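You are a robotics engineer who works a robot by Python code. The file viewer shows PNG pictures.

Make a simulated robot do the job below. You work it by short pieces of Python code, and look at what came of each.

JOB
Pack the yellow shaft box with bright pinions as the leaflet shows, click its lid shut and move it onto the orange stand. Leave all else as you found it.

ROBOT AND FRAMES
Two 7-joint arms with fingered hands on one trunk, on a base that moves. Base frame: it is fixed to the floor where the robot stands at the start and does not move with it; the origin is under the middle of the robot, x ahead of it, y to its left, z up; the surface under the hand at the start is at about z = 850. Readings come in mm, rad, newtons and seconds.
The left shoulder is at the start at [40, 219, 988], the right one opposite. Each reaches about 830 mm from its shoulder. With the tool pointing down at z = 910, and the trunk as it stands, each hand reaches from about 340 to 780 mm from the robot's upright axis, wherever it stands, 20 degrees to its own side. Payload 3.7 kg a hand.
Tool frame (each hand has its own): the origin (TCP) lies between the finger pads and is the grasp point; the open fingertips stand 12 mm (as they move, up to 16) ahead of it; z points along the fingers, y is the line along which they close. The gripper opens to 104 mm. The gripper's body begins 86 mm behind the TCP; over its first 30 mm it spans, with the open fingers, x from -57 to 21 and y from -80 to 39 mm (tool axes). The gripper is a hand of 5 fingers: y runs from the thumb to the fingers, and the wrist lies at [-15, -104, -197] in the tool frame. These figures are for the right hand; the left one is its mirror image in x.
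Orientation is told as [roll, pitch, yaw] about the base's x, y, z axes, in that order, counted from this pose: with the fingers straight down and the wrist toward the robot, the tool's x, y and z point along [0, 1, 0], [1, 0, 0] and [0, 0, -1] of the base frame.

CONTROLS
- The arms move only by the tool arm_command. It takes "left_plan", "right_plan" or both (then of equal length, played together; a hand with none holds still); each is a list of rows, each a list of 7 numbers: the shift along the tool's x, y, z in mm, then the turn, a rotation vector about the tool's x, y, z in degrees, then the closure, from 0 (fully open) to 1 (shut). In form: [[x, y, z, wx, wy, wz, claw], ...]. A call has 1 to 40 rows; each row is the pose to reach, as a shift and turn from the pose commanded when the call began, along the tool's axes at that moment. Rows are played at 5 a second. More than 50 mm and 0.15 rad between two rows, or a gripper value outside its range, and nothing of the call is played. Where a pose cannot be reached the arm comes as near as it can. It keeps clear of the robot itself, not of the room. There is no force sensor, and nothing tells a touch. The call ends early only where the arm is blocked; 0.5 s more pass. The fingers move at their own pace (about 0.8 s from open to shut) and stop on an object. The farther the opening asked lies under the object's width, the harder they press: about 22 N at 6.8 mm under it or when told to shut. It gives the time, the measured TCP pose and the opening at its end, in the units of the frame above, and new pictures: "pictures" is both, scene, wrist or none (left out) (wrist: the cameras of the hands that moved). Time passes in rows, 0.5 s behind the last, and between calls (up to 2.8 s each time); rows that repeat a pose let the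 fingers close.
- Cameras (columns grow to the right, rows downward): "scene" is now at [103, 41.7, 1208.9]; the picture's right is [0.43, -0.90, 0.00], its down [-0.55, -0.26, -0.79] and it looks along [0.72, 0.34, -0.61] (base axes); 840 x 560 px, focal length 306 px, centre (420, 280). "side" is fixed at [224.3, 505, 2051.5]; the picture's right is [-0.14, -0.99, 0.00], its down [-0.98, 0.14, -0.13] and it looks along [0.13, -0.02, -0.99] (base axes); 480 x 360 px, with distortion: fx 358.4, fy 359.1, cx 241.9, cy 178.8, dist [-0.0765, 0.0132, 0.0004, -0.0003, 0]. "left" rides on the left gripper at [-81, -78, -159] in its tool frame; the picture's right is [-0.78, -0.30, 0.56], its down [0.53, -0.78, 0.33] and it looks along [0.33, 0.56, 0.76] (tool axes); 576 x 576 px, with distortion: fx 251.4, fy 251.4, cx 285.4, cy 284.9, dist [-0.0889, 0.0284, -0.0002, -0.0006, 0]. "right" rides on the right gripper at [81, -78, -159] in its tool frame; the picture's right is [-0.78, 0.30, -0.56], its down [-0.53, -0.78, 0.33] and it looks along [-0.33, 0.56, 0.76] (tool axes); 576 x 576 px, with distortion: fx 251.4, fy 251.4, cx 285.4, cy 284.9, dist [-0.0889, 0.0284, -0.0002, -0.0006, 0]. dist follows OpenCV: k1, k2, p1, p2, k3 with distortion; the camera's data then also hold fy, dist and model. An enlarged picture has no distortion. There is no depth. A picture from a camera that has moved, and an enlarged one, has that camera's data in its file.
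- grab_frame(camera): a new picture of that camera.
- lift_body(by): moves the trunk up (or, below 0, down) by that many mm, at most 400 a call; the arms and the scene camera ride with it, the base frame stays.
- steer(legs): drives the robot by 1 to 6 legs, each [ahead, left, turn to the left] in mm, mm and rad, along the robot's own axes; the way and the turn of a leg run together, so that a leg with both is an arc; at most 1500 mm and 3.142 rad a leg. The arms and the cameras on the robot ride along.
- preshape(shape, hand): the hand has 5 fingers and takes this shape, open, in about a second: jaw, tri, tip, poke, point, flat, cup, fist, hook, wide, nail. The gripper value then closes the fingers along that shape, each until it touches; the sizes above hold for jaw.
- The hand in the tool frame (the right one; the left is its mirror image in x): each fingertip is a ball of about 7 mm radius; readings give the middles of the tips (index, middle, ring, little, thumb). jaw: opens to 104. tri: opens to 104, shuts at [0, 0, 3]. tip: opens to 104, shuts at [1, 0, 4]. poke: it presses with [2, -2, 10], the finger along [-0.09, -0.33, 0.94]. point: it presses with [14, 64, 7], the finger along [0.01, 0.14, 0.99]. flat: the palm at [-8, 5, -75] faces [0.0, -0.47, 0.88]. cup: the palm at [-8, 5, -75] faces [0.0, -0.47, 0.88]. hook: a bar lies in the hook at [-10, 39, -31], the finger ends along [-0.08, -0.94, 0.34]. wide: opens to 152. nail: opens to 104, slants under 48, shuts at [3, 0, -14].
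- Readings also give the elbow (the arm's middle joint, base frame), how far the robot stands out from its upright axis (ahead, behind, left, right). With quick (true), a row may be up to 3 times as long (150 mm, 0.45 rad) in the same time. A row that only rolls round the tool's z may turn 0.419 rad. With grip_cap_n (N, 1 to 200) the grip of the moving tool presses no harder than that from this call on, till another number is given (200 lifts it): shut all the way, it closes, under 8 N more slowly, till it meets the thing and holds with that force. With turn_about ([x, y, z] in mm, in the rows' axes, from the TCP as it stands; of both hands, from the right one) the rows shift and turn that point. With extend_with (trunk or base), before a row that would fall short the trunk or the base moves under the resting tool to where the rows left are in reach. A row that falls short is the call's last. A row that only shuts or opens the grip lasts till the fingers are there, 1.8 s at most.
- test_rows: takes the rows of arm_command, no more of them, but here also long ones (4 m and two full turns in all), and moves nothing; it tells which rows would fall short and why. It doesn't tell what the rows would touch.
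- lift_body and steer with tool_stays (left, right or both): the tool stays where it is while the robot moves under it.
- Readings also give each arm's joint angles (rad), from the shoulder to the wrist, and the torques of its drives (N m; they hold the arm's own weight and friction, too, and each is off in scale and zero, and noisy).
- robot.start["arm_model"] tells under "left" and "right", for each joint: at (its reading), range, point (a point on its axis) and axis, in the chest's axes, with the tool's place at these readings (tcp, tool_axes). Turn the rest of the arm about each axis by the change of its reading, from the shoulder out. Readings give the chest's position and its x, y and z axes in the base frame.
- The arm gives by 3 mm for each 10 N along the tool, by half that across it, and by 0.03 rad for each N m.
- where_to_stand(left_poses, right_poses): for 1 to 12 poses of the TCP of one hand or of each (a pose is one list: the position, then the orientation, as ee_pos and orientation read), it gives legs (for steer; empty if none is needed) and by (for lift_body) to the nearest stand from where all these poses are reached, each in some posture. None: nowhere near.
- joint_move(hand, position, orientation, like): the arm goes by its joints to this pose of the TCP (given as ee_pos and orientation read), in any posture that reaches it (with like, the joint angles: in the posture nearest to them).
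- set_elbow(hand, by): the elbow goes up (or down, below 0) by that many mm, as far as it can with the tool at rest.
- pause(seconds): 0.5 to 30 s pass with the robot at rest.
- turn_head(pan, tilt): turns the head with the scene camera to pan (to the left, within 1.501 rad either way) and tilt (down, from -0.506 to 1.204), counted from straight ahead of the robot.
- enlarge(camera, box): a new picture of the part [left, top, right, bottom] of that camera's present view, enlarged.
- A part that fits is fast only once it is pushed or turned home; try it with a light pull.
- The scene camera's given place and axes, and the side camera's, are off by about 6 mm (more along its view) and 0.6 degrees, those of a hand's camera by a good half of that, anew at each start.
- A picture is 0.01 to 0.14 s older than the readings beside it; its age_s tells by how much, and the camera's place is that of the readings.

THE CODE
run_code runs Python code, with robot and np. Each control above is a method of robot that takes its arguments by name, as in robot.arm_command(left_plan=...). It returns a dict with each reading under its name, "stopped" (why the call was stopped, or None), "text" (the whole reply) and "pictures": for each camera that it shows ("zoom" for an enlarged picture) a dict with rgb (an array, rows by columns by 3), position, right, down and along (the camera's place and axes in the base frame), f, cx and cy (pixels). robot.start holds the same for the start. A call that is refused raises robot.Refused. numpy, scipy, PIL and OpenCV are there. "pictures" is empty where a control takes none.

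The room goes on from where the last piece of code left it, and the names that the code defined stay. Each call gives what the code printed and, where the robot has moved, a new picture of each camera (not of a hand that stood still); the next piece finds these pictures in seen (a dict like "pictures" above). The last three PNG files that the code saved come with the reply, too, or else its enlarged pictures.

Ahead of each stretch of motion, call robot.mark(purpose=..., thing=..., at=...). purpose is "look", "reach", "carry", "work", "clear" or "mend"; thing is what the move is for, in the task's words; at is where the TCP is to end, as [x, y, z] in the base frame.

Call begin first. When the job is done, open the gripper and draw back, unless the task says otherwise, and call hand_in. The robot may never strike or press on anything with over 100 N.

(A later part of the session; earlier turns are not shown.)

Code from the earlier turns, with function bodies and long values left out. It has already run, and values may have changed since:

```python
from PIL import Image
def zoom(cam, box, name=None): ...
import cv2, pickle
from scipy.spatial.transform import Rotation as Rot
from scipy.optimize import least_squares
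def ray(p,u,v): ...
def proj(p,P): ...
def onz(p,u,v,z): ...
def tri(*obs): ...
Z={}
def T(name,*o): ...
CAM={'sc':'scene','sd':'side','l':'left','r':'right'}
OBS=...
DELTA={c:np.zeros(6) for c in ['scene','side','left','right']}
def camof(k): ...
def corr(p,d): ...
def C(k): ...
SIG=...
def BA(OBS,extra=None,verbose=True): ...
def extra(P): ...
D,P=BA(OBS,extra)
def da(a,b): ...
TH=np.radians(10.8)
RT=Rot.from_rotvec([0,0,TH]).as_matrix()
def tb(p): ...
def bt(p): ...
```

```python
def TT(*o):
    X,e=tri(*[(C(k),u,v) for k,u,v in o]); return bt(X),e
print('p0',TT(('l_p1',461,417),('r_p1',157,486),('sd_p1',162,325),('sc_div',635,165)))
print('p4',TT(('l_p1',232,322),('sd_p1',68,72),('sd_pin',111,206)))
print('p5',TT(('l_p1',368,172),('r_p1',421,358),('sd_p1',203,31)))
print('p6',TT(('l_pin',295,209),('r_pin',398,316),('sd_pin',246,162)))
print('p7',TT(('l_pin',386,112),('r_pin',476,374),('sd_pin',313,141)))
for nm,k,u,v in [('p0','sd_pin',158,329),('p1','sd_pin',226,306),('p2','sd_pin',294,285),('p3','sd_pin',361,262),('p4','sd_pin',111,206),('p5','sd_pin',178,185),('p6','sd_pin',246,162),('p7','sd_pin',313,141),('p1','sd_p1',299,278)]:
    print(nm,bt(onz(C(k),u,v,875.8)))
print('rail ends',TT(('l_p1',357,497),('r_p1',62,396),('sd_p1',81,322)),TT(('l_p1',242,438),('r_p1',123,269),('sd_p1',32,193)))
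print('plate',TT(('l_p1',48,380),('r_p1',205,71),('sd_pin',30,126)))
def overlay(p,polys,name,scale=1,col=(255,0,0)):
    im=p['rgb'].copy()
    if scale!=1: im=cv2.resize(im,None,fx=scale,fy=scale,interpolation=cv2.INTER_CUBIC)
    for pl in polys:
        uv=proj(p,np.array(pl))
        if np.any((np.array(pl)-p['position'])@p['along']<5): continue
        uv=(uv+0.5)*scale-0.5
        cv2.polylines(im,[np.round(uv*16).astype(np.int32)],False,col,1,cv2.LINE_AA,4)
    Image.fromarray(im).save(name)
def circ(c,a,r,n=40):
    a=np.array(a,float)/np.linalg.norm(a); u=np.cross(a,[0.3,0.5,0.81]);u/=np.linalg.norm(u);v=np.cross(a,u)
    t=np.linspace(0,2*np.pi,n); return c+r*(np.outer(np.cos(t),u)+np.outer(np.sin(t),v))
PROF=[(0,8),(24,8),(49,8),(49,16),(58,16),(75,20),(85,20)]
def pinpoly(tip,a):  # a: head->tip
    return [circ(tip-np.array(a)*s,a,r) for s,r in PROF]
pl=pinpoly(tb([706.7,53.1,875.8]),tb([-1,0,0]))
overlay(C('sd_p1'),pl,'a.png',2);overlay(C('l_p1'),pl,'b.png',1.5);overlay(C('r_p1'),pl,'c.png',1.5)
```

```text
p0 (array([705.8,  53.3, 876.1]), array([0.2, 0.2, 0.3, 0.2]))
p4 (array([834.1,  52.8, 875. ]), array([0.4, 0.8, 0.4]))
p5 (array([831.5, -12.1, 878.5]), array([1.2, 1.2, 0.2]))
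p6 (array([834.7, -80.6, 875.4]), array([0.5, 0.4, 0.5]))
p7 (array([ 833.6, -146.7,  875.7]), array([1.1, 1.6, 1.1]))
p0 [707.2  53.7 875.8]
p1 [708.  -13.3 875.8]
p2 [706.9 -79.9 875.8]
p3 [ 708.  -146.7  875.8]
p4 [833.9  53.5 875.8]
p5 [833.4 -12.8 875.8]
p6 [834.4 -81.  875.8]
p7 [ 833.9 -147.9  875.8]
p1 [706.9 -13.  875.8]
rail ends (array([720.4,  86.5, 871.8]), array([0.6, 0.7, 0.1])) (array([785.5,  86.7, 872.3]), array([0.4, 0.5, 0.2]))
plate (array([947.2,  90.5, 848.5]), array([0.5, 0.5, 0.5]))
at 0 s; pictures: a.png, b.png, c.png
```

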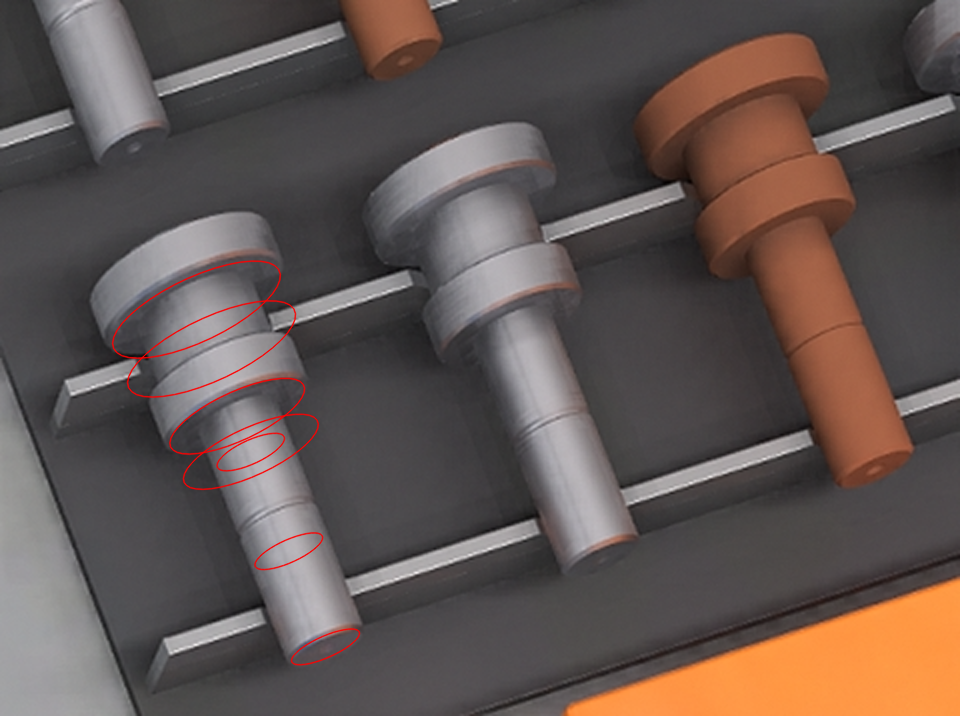

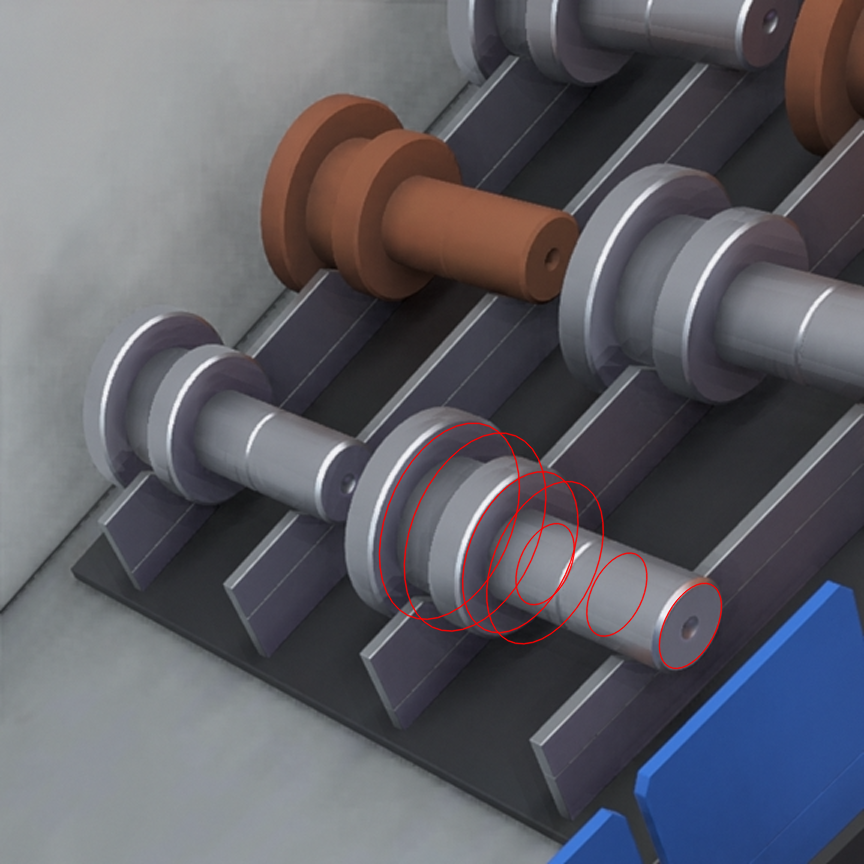

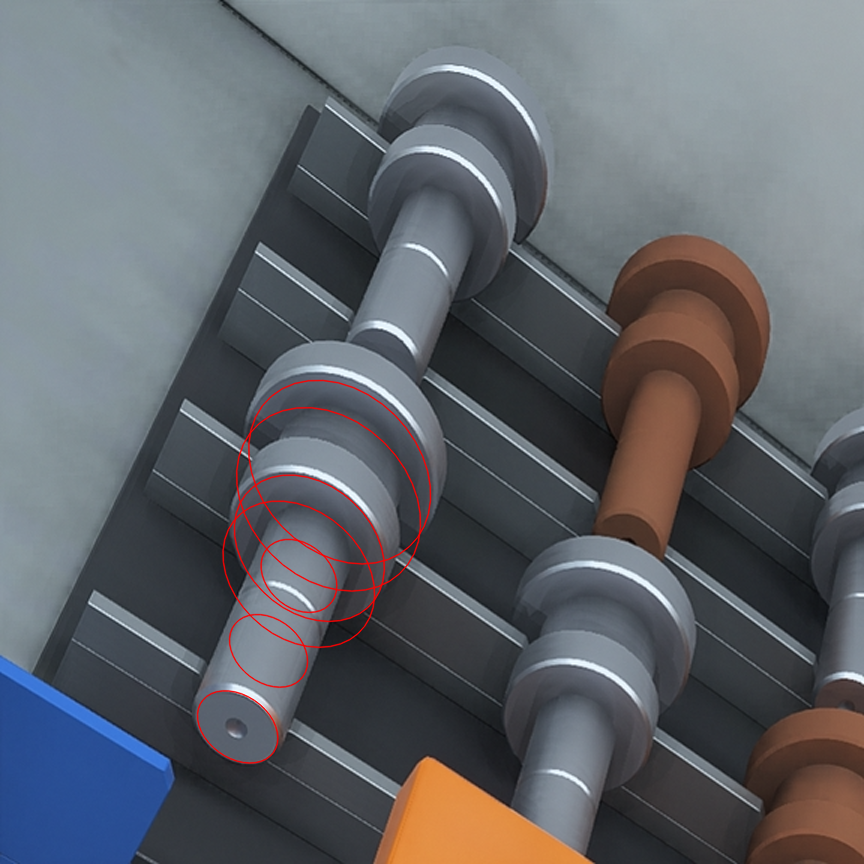

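```python
PROF=[(0,9),(32,9),(60,17.7),(70,17.7),(88,22),(98,22)]
pl=pinpoly(tb([706.2,53.3,876]),tb([-1,0,0]))
overlay(C('sd_p1'),pl,'a.png',2);overlay(C('l_p1'),pl,'b.png',1.5);overlay(C('r_p1'),pl,'c.png',1.5)
```

```text
at 0 s; pictures: a.png, b.png, c.png
```

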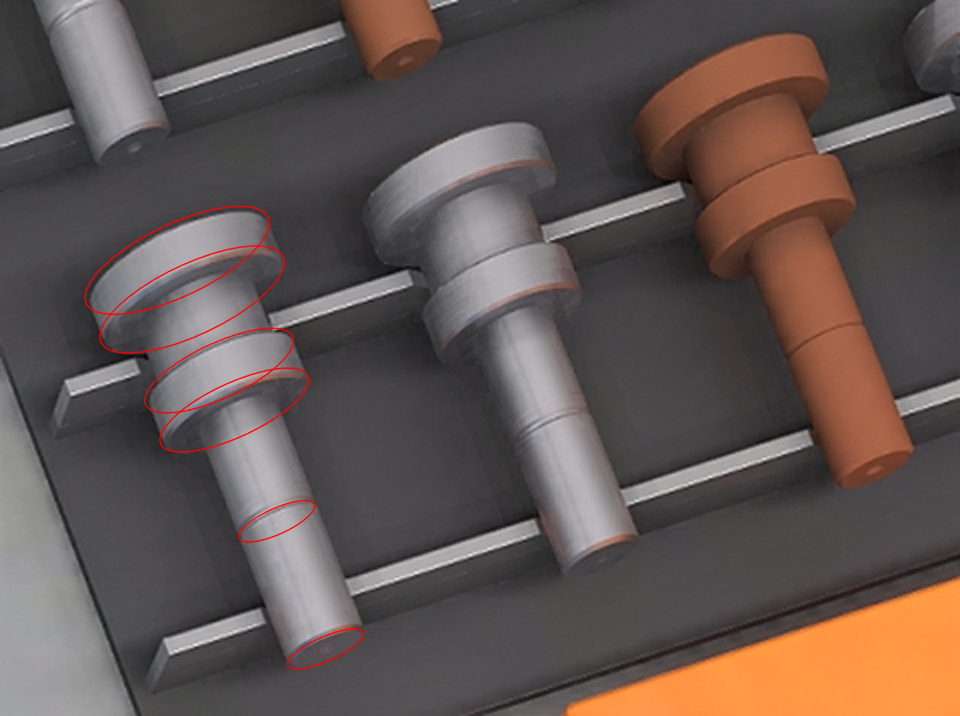

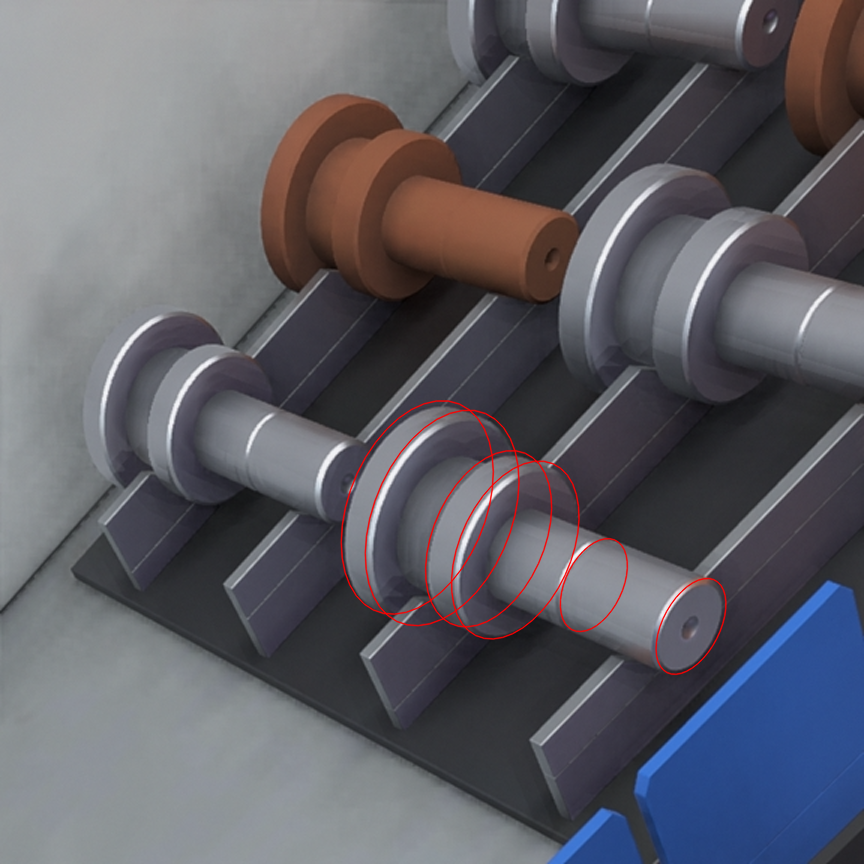

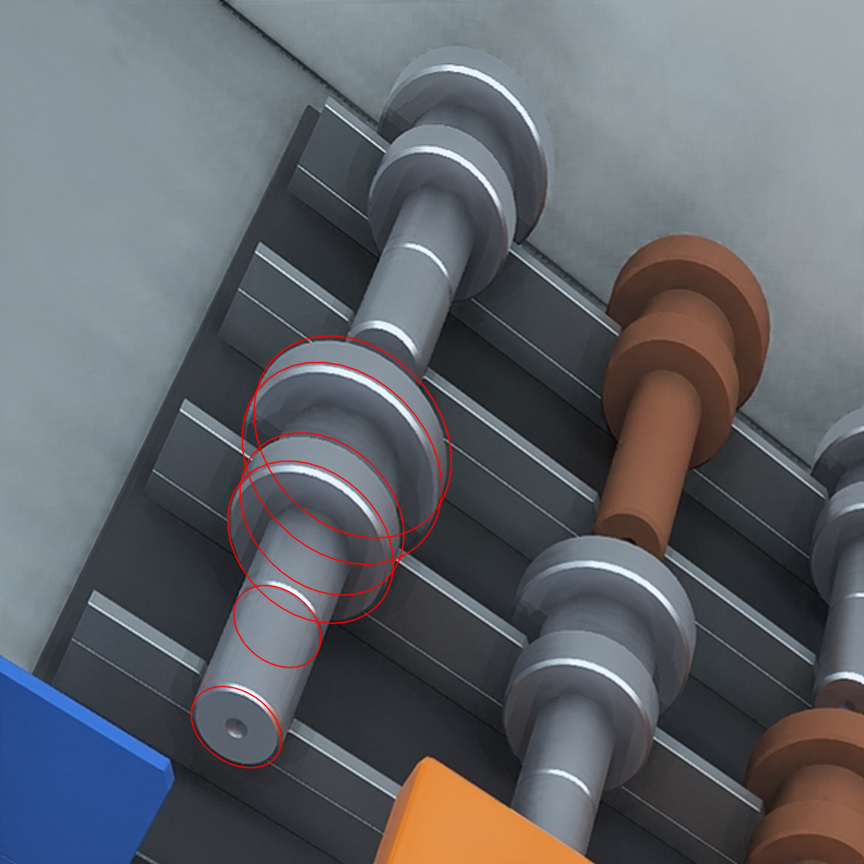

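```python
Z['sd_rob2']=zoom('side',[310,235,477,360],'a.png')
Z['r_rob']=zoom('right',[0,376,200,576],'b.png')
Z['sc_low']=zoom('scene',[0,280,420,560],'c.png')
for k in ['scene','side','left','right']: Z[{'scene':'sc','side':'sd','left':'l','right':'r'}[k]+'_0']=robot.start['pictures'][k]
for k,u,v in [('sd_0',84,287),('sd_0',200,251),('sc_0',0,334),('sc_0',420,430),('sc_0',822,538),('r_0',367,477),('r_0',100,468),('l_0',400,490),('sd_0',37,104),('sd_0',200,52),('sd_0',385,0),('r_0',368,197),('r_0',180,48)]:
    print(k,u,v,bt(onz(C(k),u,v,847)))
for z in (1000,1050,1100): print(z,[onz(C('sd_rob'),u,v,z) for u,v in [(247,155),(295,275),(420,130)]])
```

```text
sd_0 84 287 [ 297.1 1018.7  847. ]
sd_0 200 251 [288.3 612.2 847. ]
sc_0 0 334 [278.5 770.8 847. ]
sc_0 420 430 [294.6  69.5 847. ]
sc_0 822 538 [ 288.7 -321.9  847. ]
r_0 367 477 [ 298.7 -322.   847. ]
r_0 100 468 [292.6  61.8 847. ]
l_0 400 490 [291.9 385.2 847. ]
sd_0 37 104 [ 967.7 1016.1  847. ]
sd_0 200 52 [959.3 398.2 847. ]
sd_0 385 0 [ 944.4 -327.5  847. ]
r_0 368 197 [ 967.6 -328.   847. ]
r_0 180 48 [988.1 237.1 847. ]
1000 [array([ 107.8,  148.7, 1000. ]), array([ -74.8,  110.4, 1000. ]), array([ 108.5, -120.5, 1000. ])]
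1050 [array([ 113.3,  165.6, 1050. ]), array([ -60.5,  129.1, 1050. ]), array([ 114. ,  -90.9, 1050. ])]
1100 [array([ 118.9,  182.5, 1100. ]), array([ -46.3,  147.8, 1100. ]), array([ 119.6,  -61.3, 1100. ])]
at 0 s; pictures: a.png, b.png, c.png
```

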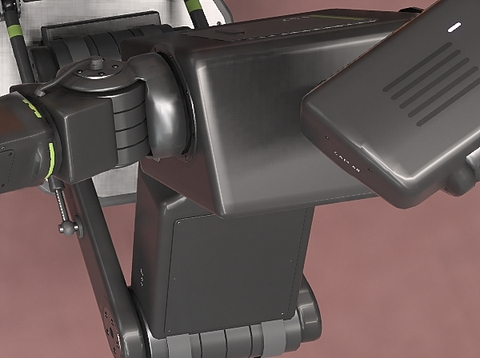

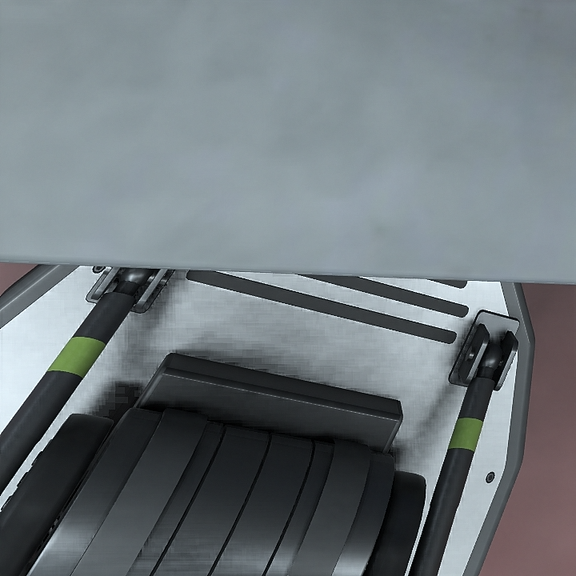

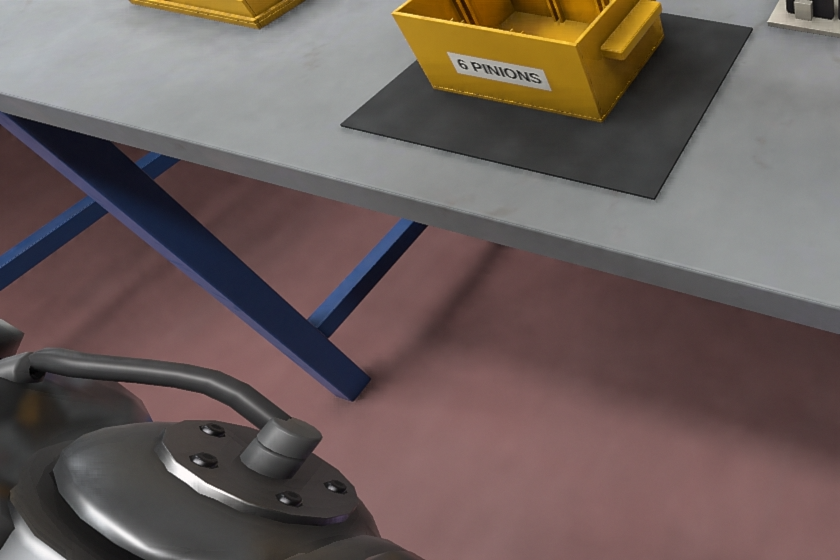

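```python
for k,u,v in [('sc_low',352,400),('sc_low',370,380),('sc_0',565,555),('sc_0',622,548)]:
    print(k,u,v,bt(onz(C(k),u,v,0)))
def onplane(p,u,v,n,c):
    o,d=ray(p,u,v); n=np.array(n,float); return o+d*(c-o@n)/(d@n)
for u,v in [(170,45),(225,215),(140,172),(125,35),(180,35),(165,335),(140,320)]: print(u,v,onplane(C('sd_rob2'),u,v,[0,1,0],140))
Xp=tb([1,0,0])
for k,u,v in [('sc_low',0,120),('sc_low',110,145),('sc_0',760,535),('sc_0',680,510),('sc_0',640,530),('sc_0',600,558),('sc_0',700,558)]: print(k,u,v,bt(onplane(C(k),u,v,Xp,360)))
AM=robot.start['arm_model']
def fk(hand,q):
    m=AM[hand]; R=np.eye(3); t=np.zeros(3); pts=[]; axs=[]
    for a,p,q0,qi in zip(np.array(m['axis']),np.array(m['point']),m['at'],q):
        a=a/np.linalg.norm(a); pts.append(R@p+t); axs.append(R@a)
        Ri=Rot.from_rotvec(a*(qi-q0)).as_matrix(); t=t+R@(p-Ri@p); R=R@Ri
    A=np.array(m['tool_axes']).T; U,_,Vt=np.linalg.svd(A)
    return R@np.array(m['tcp'])+t, R@U@Vt, np.array(pts), np.array(axs)
R0=np.array([[0,1,0],[1,0,0],[0,0,-1.]]).T
def ori2R(o): return Rot.from_euler('xyz',o).as_matrix()@R0
def R2ori(R): return Rot.from_matrix(R@R0.T).as_euler('xyz')
for h in ('left','right'):
    p,R,pts,axs=fk(h,robot.start[h+'_joint angles']); print(p+robot.start['chest position'],robot.start[h+'_ee_pos'])
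    print((pts-p)@R)
    print(np.linalg.norm(pts[3]-pts[1]),np.linalg.norm(pts[5]-pts[3]))
```

```text
sc_low 352 400 [321.  971.2   0. ]
sc_low 370 380 [355.2 967.4   0. ]
sc_0 565 555 [ 447.2 -337.9    0. ]
sc_0 622 548 [ 507.2 -507.7    0. ]
170 45 [ 105.   140.  1005.2]
225 215 [ -56.6  140.  1071.5]
140 172 [-65.  140.  814.9]
125 35 [107.  140.  853.5]
180 35 [ 117.7  140.  1040.3]
165 335 [-264.8  140.   798.6]
140 320 [-281.4  140.   696.4]
sc_low 0 120 [ 360.  1184.2  630.4]
sc_low 110 145 [360.  982.1 642.1]
sc_0 760 535 [ 360.  -416.   657.4]
sc_0 680 510 [ 360.  -309.7  669.9]
sc_0 640 530 [ 360.  -298.9  560.8]
sc_0 600 558 [ 360.  -298.9  367.5]
sc_0 700 558 [ 360.  -409.4  514.9]
[ 367.6  396.6 1055.8] [369.0, 399.6, 1054.7]
[[-246.2 -328.2   67.1]
 [-177.6 -328.1   67.1]
 [ -89.1 -337.1   33.6]
 [ 114.9 -341.7  -56.4]
 [  94.5 -263.9 -108.3]
 [  15.  -104.4 -197.2]
 [  15.   -71.3 -153.3]]
317.7560382895769 293.4412718444241
[ 420.3   62.1 1020. ] [420.5, 65.1, 1019.6]
[[-213.2 -380.6   31.8]
 [-281.7 -380.6   31.8]
 [-293.6 -299.8  -17.1]
 [-301.8 -111.  -135.3]
 [-210.9  -97.3 -162.3]
 [ -15.1 -104.4 -197.2]
 [ -15.   -71.3 -153.3]]
317.88691350578745 293.393285406382
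at 0 s; pictures: none, as the robot has not moved
```

```python
def Rz(d): return Rot.from_rotvec([0,0,np.radians(d)]).as_matrix()
def Ry(d): return Rot.from_rotvec([0,np.radians(d),0]).as_matrix()
def Rx(d): return Rot.from_rotvec([np.radians(d),0,0]).as_matrix()
def rotm(a,t):
    K=np.array([[0,-a[2],a[1]],[a[2],0,-a[0]],[-a[1],a[0],0]]); return np.eye(3)+np.sin(t)*K+(1-np.cos(t))*K@K
MM={}
for h in AM:
    m=AM[h];A=np.array(m['tool_axes']).T; U,_,Vt=np.linalg.svd(A); ax=np.array(m['axis']); ax/=np.linalg.norm(ax,axis=1)[:,None]
    MM[h]=(ax,np.array(m['point']),np.array(m['at']),np.array(m['tcp']),U@Vt,np.array(m['range']))
def fk(hand,q):
    ax,pt,q0,tcp,A,_=MM[hand]; R=np.eye(3); t=np.zeros(3); pts=[]; axs=[]
    for i in range(7):
        pts.append(R@pt[i]+t); axs.append(R@ax[i]); Ri=rotm(ax[i],q[i]-q0[i]); t=t+R@(pt[i]-Ri@pt[i]); R=R@Ri
    return R@tcp+t,R@A,np.array(pts),np.array(axs)
def margin(hand,q):
    rg=MM[hand][5]; return np.minimum(q-rg[:,0],rg[:,1]-q)
def ik(hand,p,R,q,it=60,null=0.3):
    rg=MM[hand][5]; q=np.array(q,float)
    for i in range(it):
        pp,RR,pts,axs=fk(hand,q)
        e=np.r_[(p-pp)/300,Rot.from_matrix(R@RR.T).as_rotvec()]
        J=np.r_[np.cross(axs,pp-pts).T/300,axs.T]
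        Ji=J.T@np.linalg.inv(J@J.T+1e-4*np.eye(6))
        g=np.exp(-(q-rg[:,0])/0.25)-np.exp(-(rg[:,1]-q)/0.25)
        dq=Ji@e+(np.eye(7)-Ji@J)@(null*g*(i<it-8))
        n=np.abs(dq).max()
        if n>0.3: dq*=0.3/n
        q=np.clip(q+dq,rg[:,0],rg[:,1])
        if n<1e-3 and np.linalg.norm(e)<1e-3: break
    pp,RR,pts,_=fk(hand,q)
    err=np.linalg.norm(p-pp)+300*np.linalg.norm(Rot.from_matrix(R@RR.T).as_rotvec())
    return q,err,pts
def chest(st): # st: X',Y',heading rel. table (deg), lift
    return np.array([st[0],st[1],987+st[3]]),Rz(st[2])
def ikT(hand,p,R,st,q,**k):
    c,Rc=chest(st); q,e,pts=ik(hand,Rc.T@(np.array(p,float)-c),Rc.T@R,q,**k); return q,e,pts@Rc.T+c
QL=np.array(robot.start['left_joint angles']);QR=np.array(robot.start['right_joint angles'])
def Rpick(th,roll=0): return Rx(roll)@Ry(-th)@Rz(90)@R0
print(Rpick(20).round(2).tolist())
PINS={'p0':(707,53.4),'p1':(707,-13.3),'p3':(707,-147),'p4':(834,53.4),'p6':(834,-80.5),'p7':(834,-147.3)}
np.set_printoptions(precision=2)
for st in [(170,100,0,100),(200,100,10,120),(200,60,20,120),(230,80,15,140),(230,120,25,140),(260,100,0,150)]:
    print('stand',st)
    for th in (0,15):
        s=''
        for n,(x,y) in PINS.items():
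            q,e,pts=ikT('right',(x+42,y,879),Rpick(th),st,QR); s+=f' {n}: e{e:.0f} m{margin("right",q).min():.2f} j4={q[3]:.2f}'
        print('  th',th,s)
    for yaw in (0,-45,-90):
        s=''
        for x,y in [(411,312),(411,414),(460,363),(637,138),(549,138),(466,746)]:
            q,e,pts=ikT('left',(x,y,938),Rz(yaw)@R0,st,QL); s+=f' e{e:.0f} m{margin("left",q).min():.2f}/{margin("left",q).argmin()+1}'
        print('  L yaw',yaw,s)
```

```text
[[-0.94, 0.0, 0.34], [0.0, 1.0, 0.0], [-0.34, 0.0, -0.94]]
stand (170, 100, 0, 100)
  th 0  p0: e420 m0.00 j4=0.71 p1: e450 m0.00 j4=0.72 p3: e618 m0.00 j4=0.10 p4: e595 m0.00 j4=0.03 p6: e629 m0.09 j4=0.33 p7: e669 m0.09 j4=0.33
  th 15  p0: e369 m0.00 j4=1.20 p1: e409 m0.00 j4=1.20 p3: e519 m0.00 j4=0.98 p4: e576 m0.03 j4=0.33 p6: e687 m0.00 j4=0.17 p7: e733 m0.00 j4=0.03
  L yaw 0  e268 m0.00/4 e144 m0.00/4 e137 m0.00/4 e91 m0.00/2 e83 m0.00/2 e0 m0.43/6
  L yaw -45  e132 m0.00/4 e0 m0.02/4 e0 m0.02/4 e7 m0.00/2 e0 m0.05/2 e0 m0.23/6
  L yaw -90  e0 m0.05/4 e0 m0.26/4 e0 m0.30/4 e27 m0.00/2 e0 m0.06/2 e43 m0.00/6
stand (200, 100, 10, 120)
  th 0  p0: e317 m0.00 j4=1.33 p1: e354 m0.00 j4=1.33 p3: e456 m0.00 j4=1.14 p4: e599 m0.00 j4=0.03 p6: e613 m0.00 j4=0.19 p7: e632 m0.00 j4=0.33
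  th 15  p0: e292 m0.00 j4=1.62 p1: e345 m0.00 j4=1.62 p3: e461 m0.00 j4=1.44 p4: e584 m0.00 j4=0.15 p6: e637 m0.00 j4=0.18 p7: e662 m0.00 j4=0.20
  L yaw 0  e330 m0.00/4 e159 m0.00/4 e160 m0.00/4 e214 m0.00/1 e192 m0.00/1 e0 m0.58/6
  L yaw -45  e143 m0.00/4 e0 m0.01/4 e0 m0.02/4 e108 m0.00/1 e54 m0.00/2 e0 m0.37/6
  L yaw -90  e0 m0.06/4 e0 m0.27/4 e0 m0.31/4 e154 m0.00/1 e59 m0.00/2 e8 m0.00/6
stand (200, 60, 20, 120)
  th 0  p0: e264 m0.00 j4=1.52 p1: e302 m0.00 j4=1.55 p3: e400 m0.00 j4=1.42 p4: e501 m0.00 j4=0.27 p6: e565 m0.00 j4=0.27 p7: e602 m0.00 j4=0.22
  th 15  p0: e229 m0.00 j4=1.78 p1: e289 m0.00 j4=1.80 p3: e429 m0.00 j4=1.67 p4: e412 m0.00 j4=0.98 p6: e497 m0.00 j4=0.92 p7: e568 m0.00 j4=0.71
  L yaw 0  e201 m0.00/4 e39 m0.00/4 e23 m0.00/4 e257 m0.00/1 e201 m0.00/1 e0 m0.48/1
  L yaw -45  e17 m0.00/4 e0 m0.22/4 e0 m0.23/4 e178 m0.00/1 e83 m0.00/1 e78 m0.00/1
  L yaw -90  e0 m0.26/4 e0 m0.41/5 e0 m0.30/1 e242 m0.00/1 e124 m0.00/1 e291 m0.00/1
stand (230, 80, 15, 140)
  th 0  p0: e265 m0.00 j4=1.59 p1: e307 m0.00 j4=1.60 p3: e409 m0.00 j4=1.46 p4: e494 m0.00 j4=0.36 p6: e591 m0.00 j4=0.15 p7: e607 m0.00 j4=0.23
  th 15  p0: e224 m0.00 j4=1.84 p1: e293 m0.00 j4=1.85 p3: e435 m0.00 j4=1.70 p4: e402 m0.00 j4=1.08 p6: e494 m0.00 j4=1.01 p7: e562 m0.00 j4=0.81
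  L yaw 0  e336 m0.00/4 e146 m0.00/4 e155 m0.00/4 e229 m0.00/1 e210 m0.00/1 e0 m0.66/6
  L yaw -45  e140 m0.00/4 e0 m0.05/4 e0 m0.03/4 e124 m0.00/1 e61 m0.00/1 e0 m0.34/6
  L yaw -90  e0 m0.06/4 e0 m0.29/4 e0 m0.31/4 e169 m0.00/1 e71 m0.00/1 e133 m0.00/1
stand (230, 120, 25, 140)
  th 0  p0: e273 m0.00 j4=1.77 p1: e333 m0.00 j4=1.73 p3: e502 m0.00 j4=1.46 p4: e416 m0.00 j4=0.96 p6: e532 m0.00 j4=0.67 p7: e653 m0.00 j4=0.15
  th 15  p0: e249 m0.00 j4=2.00 p1: e340 m0.00 j4=1.96 p3: e500 m0.00 j4=1.70 p4: e389 m0.00 j4=1.34 p6: e501 m0.00 j4=1.17 p7: e578 m0.00 j4=0.93
  L yaw 0  e277 m0.00/4 e155 m0.00/4 e112 m0.00/4 e409 m0.00/1 e376 m0.00/1 e0 m0.79/6
  L yaw -45  e121 m0.00/4 e0 m0.04/4 e0 m0.08/4 e312 m0.00/1 e244 m0.00/1 e0 m0.11/1
  L yaw -90  e0 m0.13/4 e0 m0.31/4 e0 m0.20/1 e345 m0.00/1 e252 m0.00/1 e106 m0.00/1
stand (260, 100, 0, 150)
  th 0  p0: e300 m0.00 j4=1.44 p1: e339 m0.00 j4=1.45 p3: e439 m0.00 j4=1.29 p4: e570 m0.00 j4=0.03 p6: e596 m0.00 j4=0.21 p7: e677 m0.00 j4=0.03
  th 15  p0: e264 m0.00 j4=1.71 p1: e325 m0.00 j4=1.72 p3: e449 m0.00 j4=1.57 p4: e463 m0.00 j4=0.80 p6: e566 m0.00 j4=0.63 p7: e631 m0.00 j4=0.42
  L yaw 0  e400 m0.00/2 e228 m0.00/4 e337 m0.00/4 e113 m0.00/1 e201 m0.00/1 e0 m0.38/6
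  L yaw -45  e264 m0.00/4 e75 m0.00/4 e129 m0.00/4 e0 m0.01/2 e53 m0.00/2 e0 m0.17/6
  L yaw -90  e133 m0.00/4 e0 m0.04/4 e0 m0.01/4 e0 m0.03/2 e0 m0.07/2 e39 m0.00/6
at 0 s; pictures: none, as the robot has not moved
```

```python
def skew(a): return np.array([[0,-a[2],a[1]],[a[2],0,-a[0]],[-a[1],a[0],0]])
def rotv(a,t):
    K=skew(a); t=np.asarray(t)[...,None,None]; return np.eye(3)+np.sin(t)*K+(1-np.cos(t))*(K@K)
def ang_about(a,u,v):
    u=u-(u@a)[...,None]*a; v=v-(v@a)[...,None]*a
    return np.arctan2(np.cross(u,v)@a,(u*v).sum(-1))
def decomp(R,a1,a2,a3):
    # R (N,3,3)=rot(a1,t1)rot(a2,t2)rot(a3,t3)
    v=R@a3; c=v@a1
    A=a1@a3-(a1@a2)*(a2@a3); B=a1@np.cross(a2,a3); Cc=c-(a1@a2)*(a2@a3)
    ph=np.arctan2(B,A); d=np.arccos(np.clip(Cc/np.hypot(A,B),-1,1)); out=[]
    for s in (1,-1):
        t2=ph+s*d; R2=rotv(a2,t2); t1=ang_about(a1,R2@a3,v)
        R3=np.swapaxes(rotv(a1,t1)@R2,-1,-2)@R
        t3=ang_about(a3,np.broadcast_to(a2,v.shape),R3@a2); out.append(np.stack([t1,t2,t3],-1))
    return out
def wrap(x): return (x+np.pi)%(2*np.pi)-np.pi
def ikall(hand,p,R,n=72):
    ax,pt,q0,tcp,A,rg=MM[hand]; S=pt[1];W0=pt[5]
    Rd=R@A.T; W=p+Rd@(W0-tcp); L=np.linalg.norm(W-S)
    t=np.linspace(rg[3,0],rg[3,1],200)-q0[3]
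    Ws=rotv(ax[3],t)@(W0-pt[3])+pt[3]; ds=np.linalg.norm(Ws-S,axis=1); i0=ds.argmax()
    if L>ds.max() or L<ds[-1]: return np.zeros((0,7)),np.zeros((0,3))
    t4=np.interp(L,ds[i0:][::-1],t[i0:][::-1]); R4=rotv(ax[3],t4); W4=R4@(W0-pt[3])+pt[3]
    u=(W4-S)/np.linalg.norm(W4-S); v=(W-S)/L; k=np.cross(u,v); nk=np.linalg.norm(k)
    Rs=rotv(v,np.linspace(-np.pi,np.pi,n,endpoint=False))@rotv(k/nk,np.arctan2(nk,u@v))
    Rw=np.swapaxes(Rs@R4,-1,-2)@Rd; el=Rs@(pt[3]-S)+S
    Q=[];E=[]
    for s in decomp(Rs,*ax[:3]):
        for w in decomp(Rw,*ax[4:]):
            q=np.c_[s,np.full(n,t4),w]+q0; mid=rg.mean(1); q=wrap(q-mid)+mid; Q.append(q);E.append(el)
    Q=np.concatenate(Q);E=np.concatenate(E); m=np.minimum(Q-rg[:,0],rg[:,1]-Q).min(1)
    return Q[m>0],E[m>0]
def ikallT(hand,p,R,st,n=72):
    c,Rc=chest(st); Q,E=ikall(hand,Rc.T@(np.array(p,float)-c),Rc.T@R,n); return Q,E@Rc.T+c
def best(hand,p,R,st,zmin=930):
    Q,E=ikallT(hand,p,R,st); 
    ok=E[:,2]>zmin; Q=Q[ok];E=E[ok]
    if not len(Q): return {}
    rg=MM[hand][5]; m=np.minimum(Q-rg[:,0],rg[:,1]-Q).min(1); o={}
    for key,sel in (('+',Q[:,5]>0),('-',Q[:,5]<=0)):
        if sel.any():
            i=np.where(sel)[0][m[sel].argmax()]; o[key]=(m[i],Q[i],E[i])
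    return o
def bs(o): return '/'.join(f"{k}{o[k][0]:.2f}" for k in o) or '----'
p,R,_,_=fk('right',QR); Q,E=ikall('right',p,R,720); print(np.abs(Q-QR).max(1).min())
for st in [(170,100,0,100),(200,100,10,120),(200,60,20,120),(230,80,15,140),(230,120,25,140),(260,100,0,150)]:
    print('stand',st)
    for th in (0,15,30):
        print('  th',th,[bs(best('right',(x+42,y,879),Rpick(th),st)) for n,(x,y) in PINS.items()])
    for yaw in (0,-45,-90):
        print('  L yaw',yaw,[bs(best('left',(x,y,938),Rz(yaw)@R0,st)) for x,y in [(411,312),(411,414),(460,363),(637,138),(549,138),(466,746)]])
print(best('right',(749,53,879),Rpick(15),(200,100,10,120)))
```

```text
0.00042393220952030575
stand (170, 100, 0, 100)
  th 0 ['+0.74/-0.74', '+0.80/-0.73', '+0.66/-0.59', '----', '----', '----']
  th 15 ['+0.84/-0.89', '+0.94/-0.98', '+0.90/-0.83', '----', '----', '----']
  th 30 ['+0.78/-0.94', '+0.86/-0.92', '+1.01/-1.01', '+0.62/-0.62', '+0.68/-0.68', '+0.54/-0.54']
  L yaw 0 ['----', '----', '----', '+0.52/-0.52', '+0.23/-0.23', '+0.67/-0.67']
  L yaw -45 ['----', '+0.02/-0.02', '+0.02/-0.02', '+0.49/-0.58', '+0.25/-0.25', '+0.62/-0.48']
  L yaw -90 ['+0.05/-0.05', '+0.26/-0.26', '+0.30/-0.30', '+0.63/-0.87', '+0.44/-0.52', '+0.06/-0.05']
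stand (200, 100, 10, 120)
  th 0 ['+0.77/-0.89', '+0.85/-0.85', '+0.77/-0.70', '----', '----', '----']
  th 15 ['+0.64/-0.85', '+0.79/-0.83', '+0.94/-0.90', '+0.87/-0.87', '+0.85/-0.82', '+0.73/-0.73']
  th 30 ['+0.64/-0.64', '+0.62/-0.62', '+0.73/-0.73', '+0.96/-1.05', '+1.14/-1.05', '+1.08/-0.99']
  L yaw 0 ['----', '----', '----', '+0.55/-0.55', '+0.25/-0.25', '+0.64/-0.79']
  L yaw -45 ['----', '+0.02/-0.02', '+0.02/-0.02', '+0.51/-0.61', '+0.27/-0.27', '+0.66/-0.51']
  L yaw -90 ['+0.06/-0.06', '+0.27/-0.27', '+0.31/-0.31', '+0.67/-0.81', '+0.51/-0.55', '+0.07/-0.05']
stand (200, 60, 20, 120)
  th 0 ['+0.61/-0.94', '+0.73/-0.91', '+0.81/-0.75', '+0.69/-0.69', '+0.72/-0.65', '+0.62/-0.58']
  th 15 ['+0.51/-0.71', '+0.62/-0.67', '+0.74/-0.74', '+0.90/-1.03', '+0.98/-0.89', '+0.92/-0.83']
  th 30 ['+0.46/-0.51', '+0.48/-0.48', '+0.55/-0.55', '+0.84/-1.08', '+1.06/-1.06', '+1.12/-1.03']
  L yaw 0 ['----', '----', '----', '+0.62/-0.62', '+0.30/-0.30', '+0.60/-0.88']
  L yaw -45 ['----', '+0.22/-0.22', '+0.23/-0.23', '+0.22/-0.73', '+0.37/-0.37', '+0.38/-0.35']
  L yaw -90 ['+0.26/-0.26', '+0.49/-0.49', '+0.52/-0.52', '+0.65/-0.65', '+0.64/-0.68', '----']
stand (230, 80, 15, 140)
  th 0 ['+0.63/-0.88', '+0.73/-0.85', '+0.86/-0.80', '+0.81/-0.79', '+0.76/-0.70', '+0.66/-0.61']
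  th 15 ['+0.54/-0.65', '+0.63/-0.63', '+0.71/-0.71', '+0.89/-1.05', '+1.00/-0.95', '+0.93/-0.84']
  th 30 ['+0.47/-0.47', '+0.44/-0.44', '+0.53/-0.53', '+0.84/-1.02', '+1.01/-1.01', '+1.08/-1.06']
  L yaw 0 ['----', '----', '----', '+0.47/-0.47', '+0.17/-0.17', '+0.68/-0.88']
  L yaw -45 ['----', '+0.05/-0.05', '+0.03/-0.03', '+0.54/-0.54', '+0.21/-0.21', '+0.48/-0.48']
  L yaw -90 ['+0.06/-0.06', '+0.29/-0.29', '+0.31/-0.31', '+0.69/-0.79', '+0.48/-0.48', '----']
stand (230, 120, 25, 140)
  th 0 ['+0.65/-0.70', '+0.72/-0.72', '+0.88/-0.66', '+0.88/-0.83', '+0.75/-0.69', '+0.66/-0.60']
  th 15 ['+0.49/-0.49', '+0.50/-0.50', '+0.68/-0.68', '+0.90/-1.06', '+1.02/-0.92', '+0.92/-0.82']
  th 30 ['+0.31/-0.31', '+0.33/-0.33', '+0.51/-0.51', '+0.83/-0.83', '+0.91/-0.91', '+1.02/-1.00']
  L yaw 0 ['----', '----', '----', '+0.37/-0.37', '+0.36/-0.36', '+0.55/-0.97']
  L yaw -45 ['----', '+0.04/-0.04', '+0.08/-0.08', '+0.46/-0.54', '+0.38/-0.38', '+0.60/-0.57']
  L yaw -90 ['+0.14/-0.14', '+0.31/-0.31', '+0.38/-0.38', '+0.46/-0.46', '+0.54/-0.61', '+0.11/-0.11']
stand (260, 100, 0, 150)
  th 0 ['+0.71/-0.97', '+0.80/-0.91', '+0.82/-0.77', '+0.50/-0.50', '+0.51/-0.51', '+0.28/-0.28']
  th 15 ['+0.61/-0.77', '+0.71/-0.74', '+0.83/-0.83', '+0.78/-0.78', '+0.99/-0.90', '+0.91/-0.84']
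  th 30 ['+0.58/-0.58', '+0.55/-0.55', '+0.64/-0.64', '+0.86/-0.90', '+1.16/-1.12', '+1.13/-1.04']
  L yaw 0 ['----', '----', '----', '+0.21/-0.21', '----', '+0.63/-0.63']
  L yaw -45 ['----', '----', '----', '+0.23/-0.23', '----', '+0.60/-0.53']
  L yaw -90 ['----', '+0.04/-0.04', '+0.01/-0.01', '+0.44/-0.50', '+0.17/-0.17', '+0.32/-0.24']
{'+': (np.float64(0.6384738764701332), array([ 1.72,  0.8 , -1.89,  1.67, -1.26,  0.69,  2.36]), array([ 543.28, -282.91, 1135.33])), '-': (np.float64(0.8481044648651836), array([ 1.54,  0.83, -1.64,  1.67,  1.74, -0.82, -0.73]), array([ 541.18, -288.19, 1098.89]))}
at 0 s; pictures: none, as the robot has not moved
```

```python
from scipy.spatial.transform import Slerp
STATE=dict(robot.start)
CMD={h:(np.array(robot.start[h+'_ee_pos']),ori2R(robot.start[h+'_orientation'])) for h in ('left','right')}  # base frame
CLAW={'left':0.,'right':0.}
def upd(r):
    STATE.update({k:v for k,v in r.items() if k!='pictures'}); return r
def poseT(h): return bt(STATE[h+'_ee_pos']),RT.T@ori2R(STATE[h+'_orientation'])
def cmdT(h): return bt(CMD[h][0]),RT.T@CMD[h][1]
def rows_from(h,poses):
    p0,Rr=CMD[h]; out=[]
    for p,R,c in poses:
        out.append([*map(float,Rr.T@(tb(p)-p0)),*map(float,np.degrees(Rot.from_matrix(Rr.T@RT@R).as_rotvec())),float(np.clip(c,0,1))])
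    return out
def claw_of(w): return 1-w/104.
def path(h,wps,step=35,astep=0.125,blend=0,start=None,n=None,ease=True):
    # wps: list of (p,R,claw[,step]) in the table frame; corners rounded by blend mm
    p,R=cmdT(h) if start is None else start[:2]; c=CLAW[h] if start is None else start[2]
    Ps=[np.array(p,float)];Rs=[R];Cs=[c];cost=[0]
    for w in wps:
        p=np.array(w[0],float) if w[0] is not None else Ps[-1];R=w[1] if w[1] is not None else Rs[-1];c=w[2] if w[2] is not None else Cs[-1]
        s=w[3] if len(w)>3 else step
        a=Rot.from_matrix(Rs[-1].T@R).magnitude()
        cost.append(cost[-1]+max(np.linalg.norm(p-Ps[-1])/s,a/astep,abs(c-Cs[-1])/0.25,1e-3)); Ps.append(p);Rs.append(R);Cs.append(c)
    cost=np.array(cost);Ps=np.array(Ps); tot=cost[-1]; sl=Slerp(cost,Rot.from_matrix(Rs))
    N=n or int(np.ceil(tot+(1 if ease and tot>2 else 0)))
    u=np.arange(1,N+1)/N
    if ease and tot>2 and N>=3:
        e=min(0.45,max(N-tot,1)/N); e=min(e,0.45); vm=1/(1-e)
        u=np.where(u<e,vm*u*u/(2*e),np.where(u>1-e,1-vm*(1-u)**2/(2*e),vm*(u-e/2)))
    out=[]
    for t in u*tot:
        w=min(blend,t,tot-t); ts=np.clip(t+np.linspace(-w,w,9),0,tot)
        pp=np.array([np.interp(ts,cost,Ps[:,i]).mean() for i in range(3)])
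        out.append((pp,sl(ts).mean().as_matrix(),float(np.interp(t,cost,Cs))))
    return out
def show(h):
    p,R=poseT(h);pc,Rc=cmdT(h)
    print(h,'at',p,'err',p-pc,'rot err',np.degrees(Rot.from_matrix(R@Rc.T).as_rotvec()),'w',STATE[h+'_grip_width'],'q',STATE[h+'_joint angles'],'elbow',bt(STATE[h+'_elbow']))
def test(L=None,Rr=None):
    kw={}
    if L: kw['left_plan']=rows_from('left',L)
    if Rr: kw['right_plan']=rows_from('right',Rr)
    r=robot.test_rows(**kw); print(r['text']); return r
def go(L=None,Rr=None,quiet=False,**kw):
    if L and Rr:
        n=max(len(L),len(Rr)); L=L+[L[-1]]*(n-len(L)); Rr=Rr+[Rr[-1]]*(n-len(Rr))
    if L: kw['left_plan']=rows_from('left',L)
    if Rr: kw['right_plan']=rows_from('right',Rr)
    r=upd(robot.arm_command(**kw))
    for h,pl in (('left',L),('right',Rr)):
        if pl:
            if r['stopped']: CMD[h]=(np.array(r[h+'_ee_pos']),ori2R(r[h+'_orientation']))
            else: CMD[h]=(tb(pl[-1][0]),RT@pl[-1][1])
            CLAW[h]=pl[-1][2]
            if not quiet: show(h)
    if r['stopped']: print('STOPPED',r['stopped'],r['text'])
    return r
def mark(purpose,thing,pT): robot.mark(purpose=purpose,thing=thing,at=[float(round(x,1)) for x in tb(pT)])
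# commanded orientation at start is the nominal one
for h in CMD: CMD[h]=(CMD[h][0],R0.copy())
mark('reach','blue divider',(637.5,137.8,910))
r=upd(robot.preshape(shape='tri',hand='left')); print(r['text'])
L=path('left',[((637.5,137.8,960),R0,claw_of(30))]); print(len(L)); test(L)
L=path('left',[((549,117,910),R0,claw_of(30))]); print(len(L)); test(L)
Z['sc_h']=zoom('scene',[120,0,360,240],'a.png')
Z['l_h']=zoom('left',[140,200,380,440],'b.png')
Z['sd_h']=zoom('side',[225,135,335,220],'c.png')
```

```text
time_s: 0.9
left_ee_pos: [368.8, 399.3, 1054.6]
left_orientation: [-0.003, 0.001, -0.001]
left_grip_width: 102.3
left_shape: tri
left_fingertips: [[-7.9, 58.5, 3.3], [8.5, 59.2, 3.5], [25.3, -6.8, -50.5], [36.1, -8.8, -55.1], [-0.2, -59.1, 2.3]]
left_joint angles: [0.264, 1.946, 0.379, 1.864, 1.895, -1.445, 0.414]
left_joint torques: [4.85, 10.32, 5.34, -3.03, -0.28, 0.81, 0.04]
left_elbow: [27.6, 510.9, 1112.1]
right_ee_pos: [420.5, 64.7, 1019.9]
right_orientation: [-0.002, -0.001, 0.001]
right_grip_width: 103.6
right_shape: jaw
right_fingertips: [[5.1, 57.7, 2.8], [-11.3, 59.0, 4.2], [-27.7, 58.8, 0.3], [-43.2, 57.0, -18.5], [-0.2, -58.7, 2.3]]
right_joint angles: [2.115, 0.126, -1.4, 1.632, -1.662, 1.735, -1.649]
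right_joint torques: [12.81, 2.47, 5.2, -2.17, -0.79, -0.12, -0.07]
right_elbow: [312.5, -237.7, 1151.4]
trunk travel left (down, up): [-225.0, 246.0]
robot x, y, heading: [-0.2, 1.5, -0.003]
stands out: [497.0, 428.0, 588.0, 293.0]
chest position: [0.1, 1.7, 986.9]
chest axes: [[1.0, 0.0, -0.0004], [0.0, 1.0, -0.0021], [0.0004, 0.0021, 1.0]]
head pan, tilt: [0.443, 0.654]
10
every row is in reach
left fingertips at the last pose, as now bent (base frame): [[658.0, 256.0, 957.0], [656.0, 273.0, 956.0], [588.0, 277.0, 1010.0], [584.0, 287.0, 1015.0], [541.0, 242.0, 958.0]]
9
every row is in reach
left fingertips at the last pose, as now bent (base frame): [[575.0, 219.0, 907.0], [573.0, 236.0, 906.0], [505.0, 240.0, 960.0], [501.0, 250.0, 965.0], [458.0, 205.0, 908.0]]
at 1 s; pictures: scene, side, a.png, b.png, c.png
```

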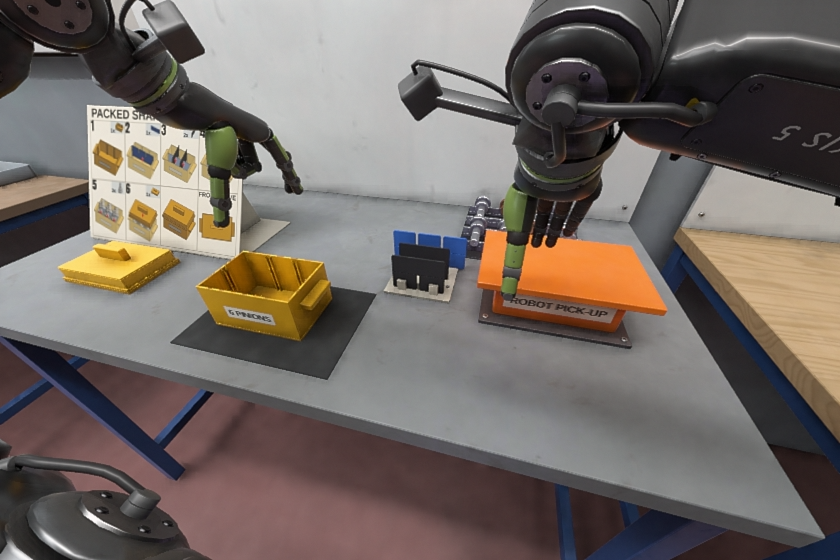

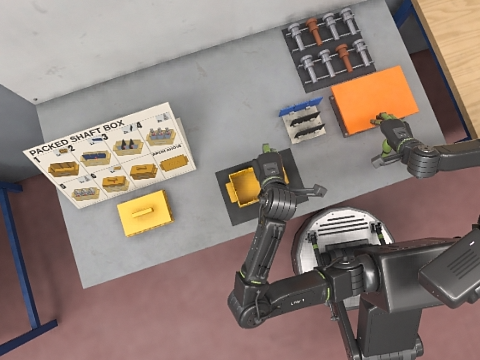

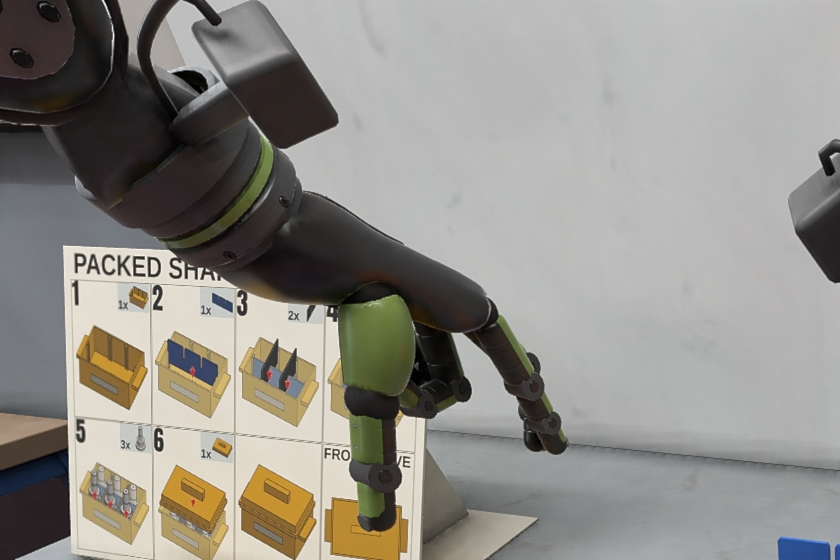

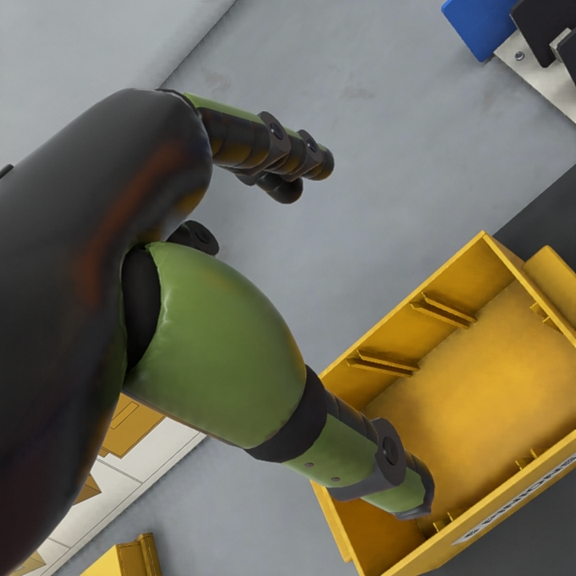

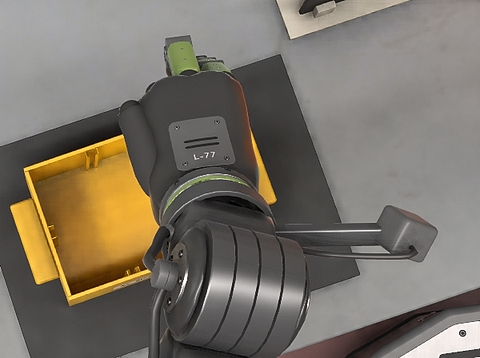

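```python
L=path('left',[((625,150,990),R0,claw_of(30)),((637.5,137.8,950),R0,None,20)],blend=1.2)
r=go(L); print(r['left_fingertips'])
def zoomat(key,cam,PT,half,name=None,pic=None):
    # enlarge around table-frame point PT
    p=pic or robot.grab_frame(camera=cam)['pictures'][cam]
    u,v=proj(corr(p,DELTA[cam]),tb(PT))[0]; H,W=p['rgb'].shape[:2]; hx=half*W/H; hy=half
    u=np.clip(u,hx,W-hx);v=np.clip(v,hy,H-hy)
    Z[key]=zoom(cam,[int(round(u-hx)),int(round(v-hy)),int(round(u+hx)),int(round(v+hy))],name); return Z[key]
zoomat('l_d1','left',(610,138,910),110,'a.png')
zoomat('sc_b1','scene',(436,363,900),50,'b.png')
zoomat('sd_b1','side',(436,363,900),30,'c.png');
```

```text
left at [635.65 137.12 951.1 ] err [-1.85 -0.68  1.1 ] rot err [-0.11 -0.06 -0.03] w 28.0 q [-0.791, 2.512, 0.853, 1.464, 1.689, -1.038, 0.927] elbow [ 311.38  341.91 1167.1 ]
[[-8.1, 22.4, 4.2], [9.2, 21.7, 4.0], [25.1, -6.6, -54.0], [35.6, -8.2, -62.3], [0.8, -22.9, 3.1]]
at 4 s; pictures: scene, left, side, a.png, b.png, c.png
```

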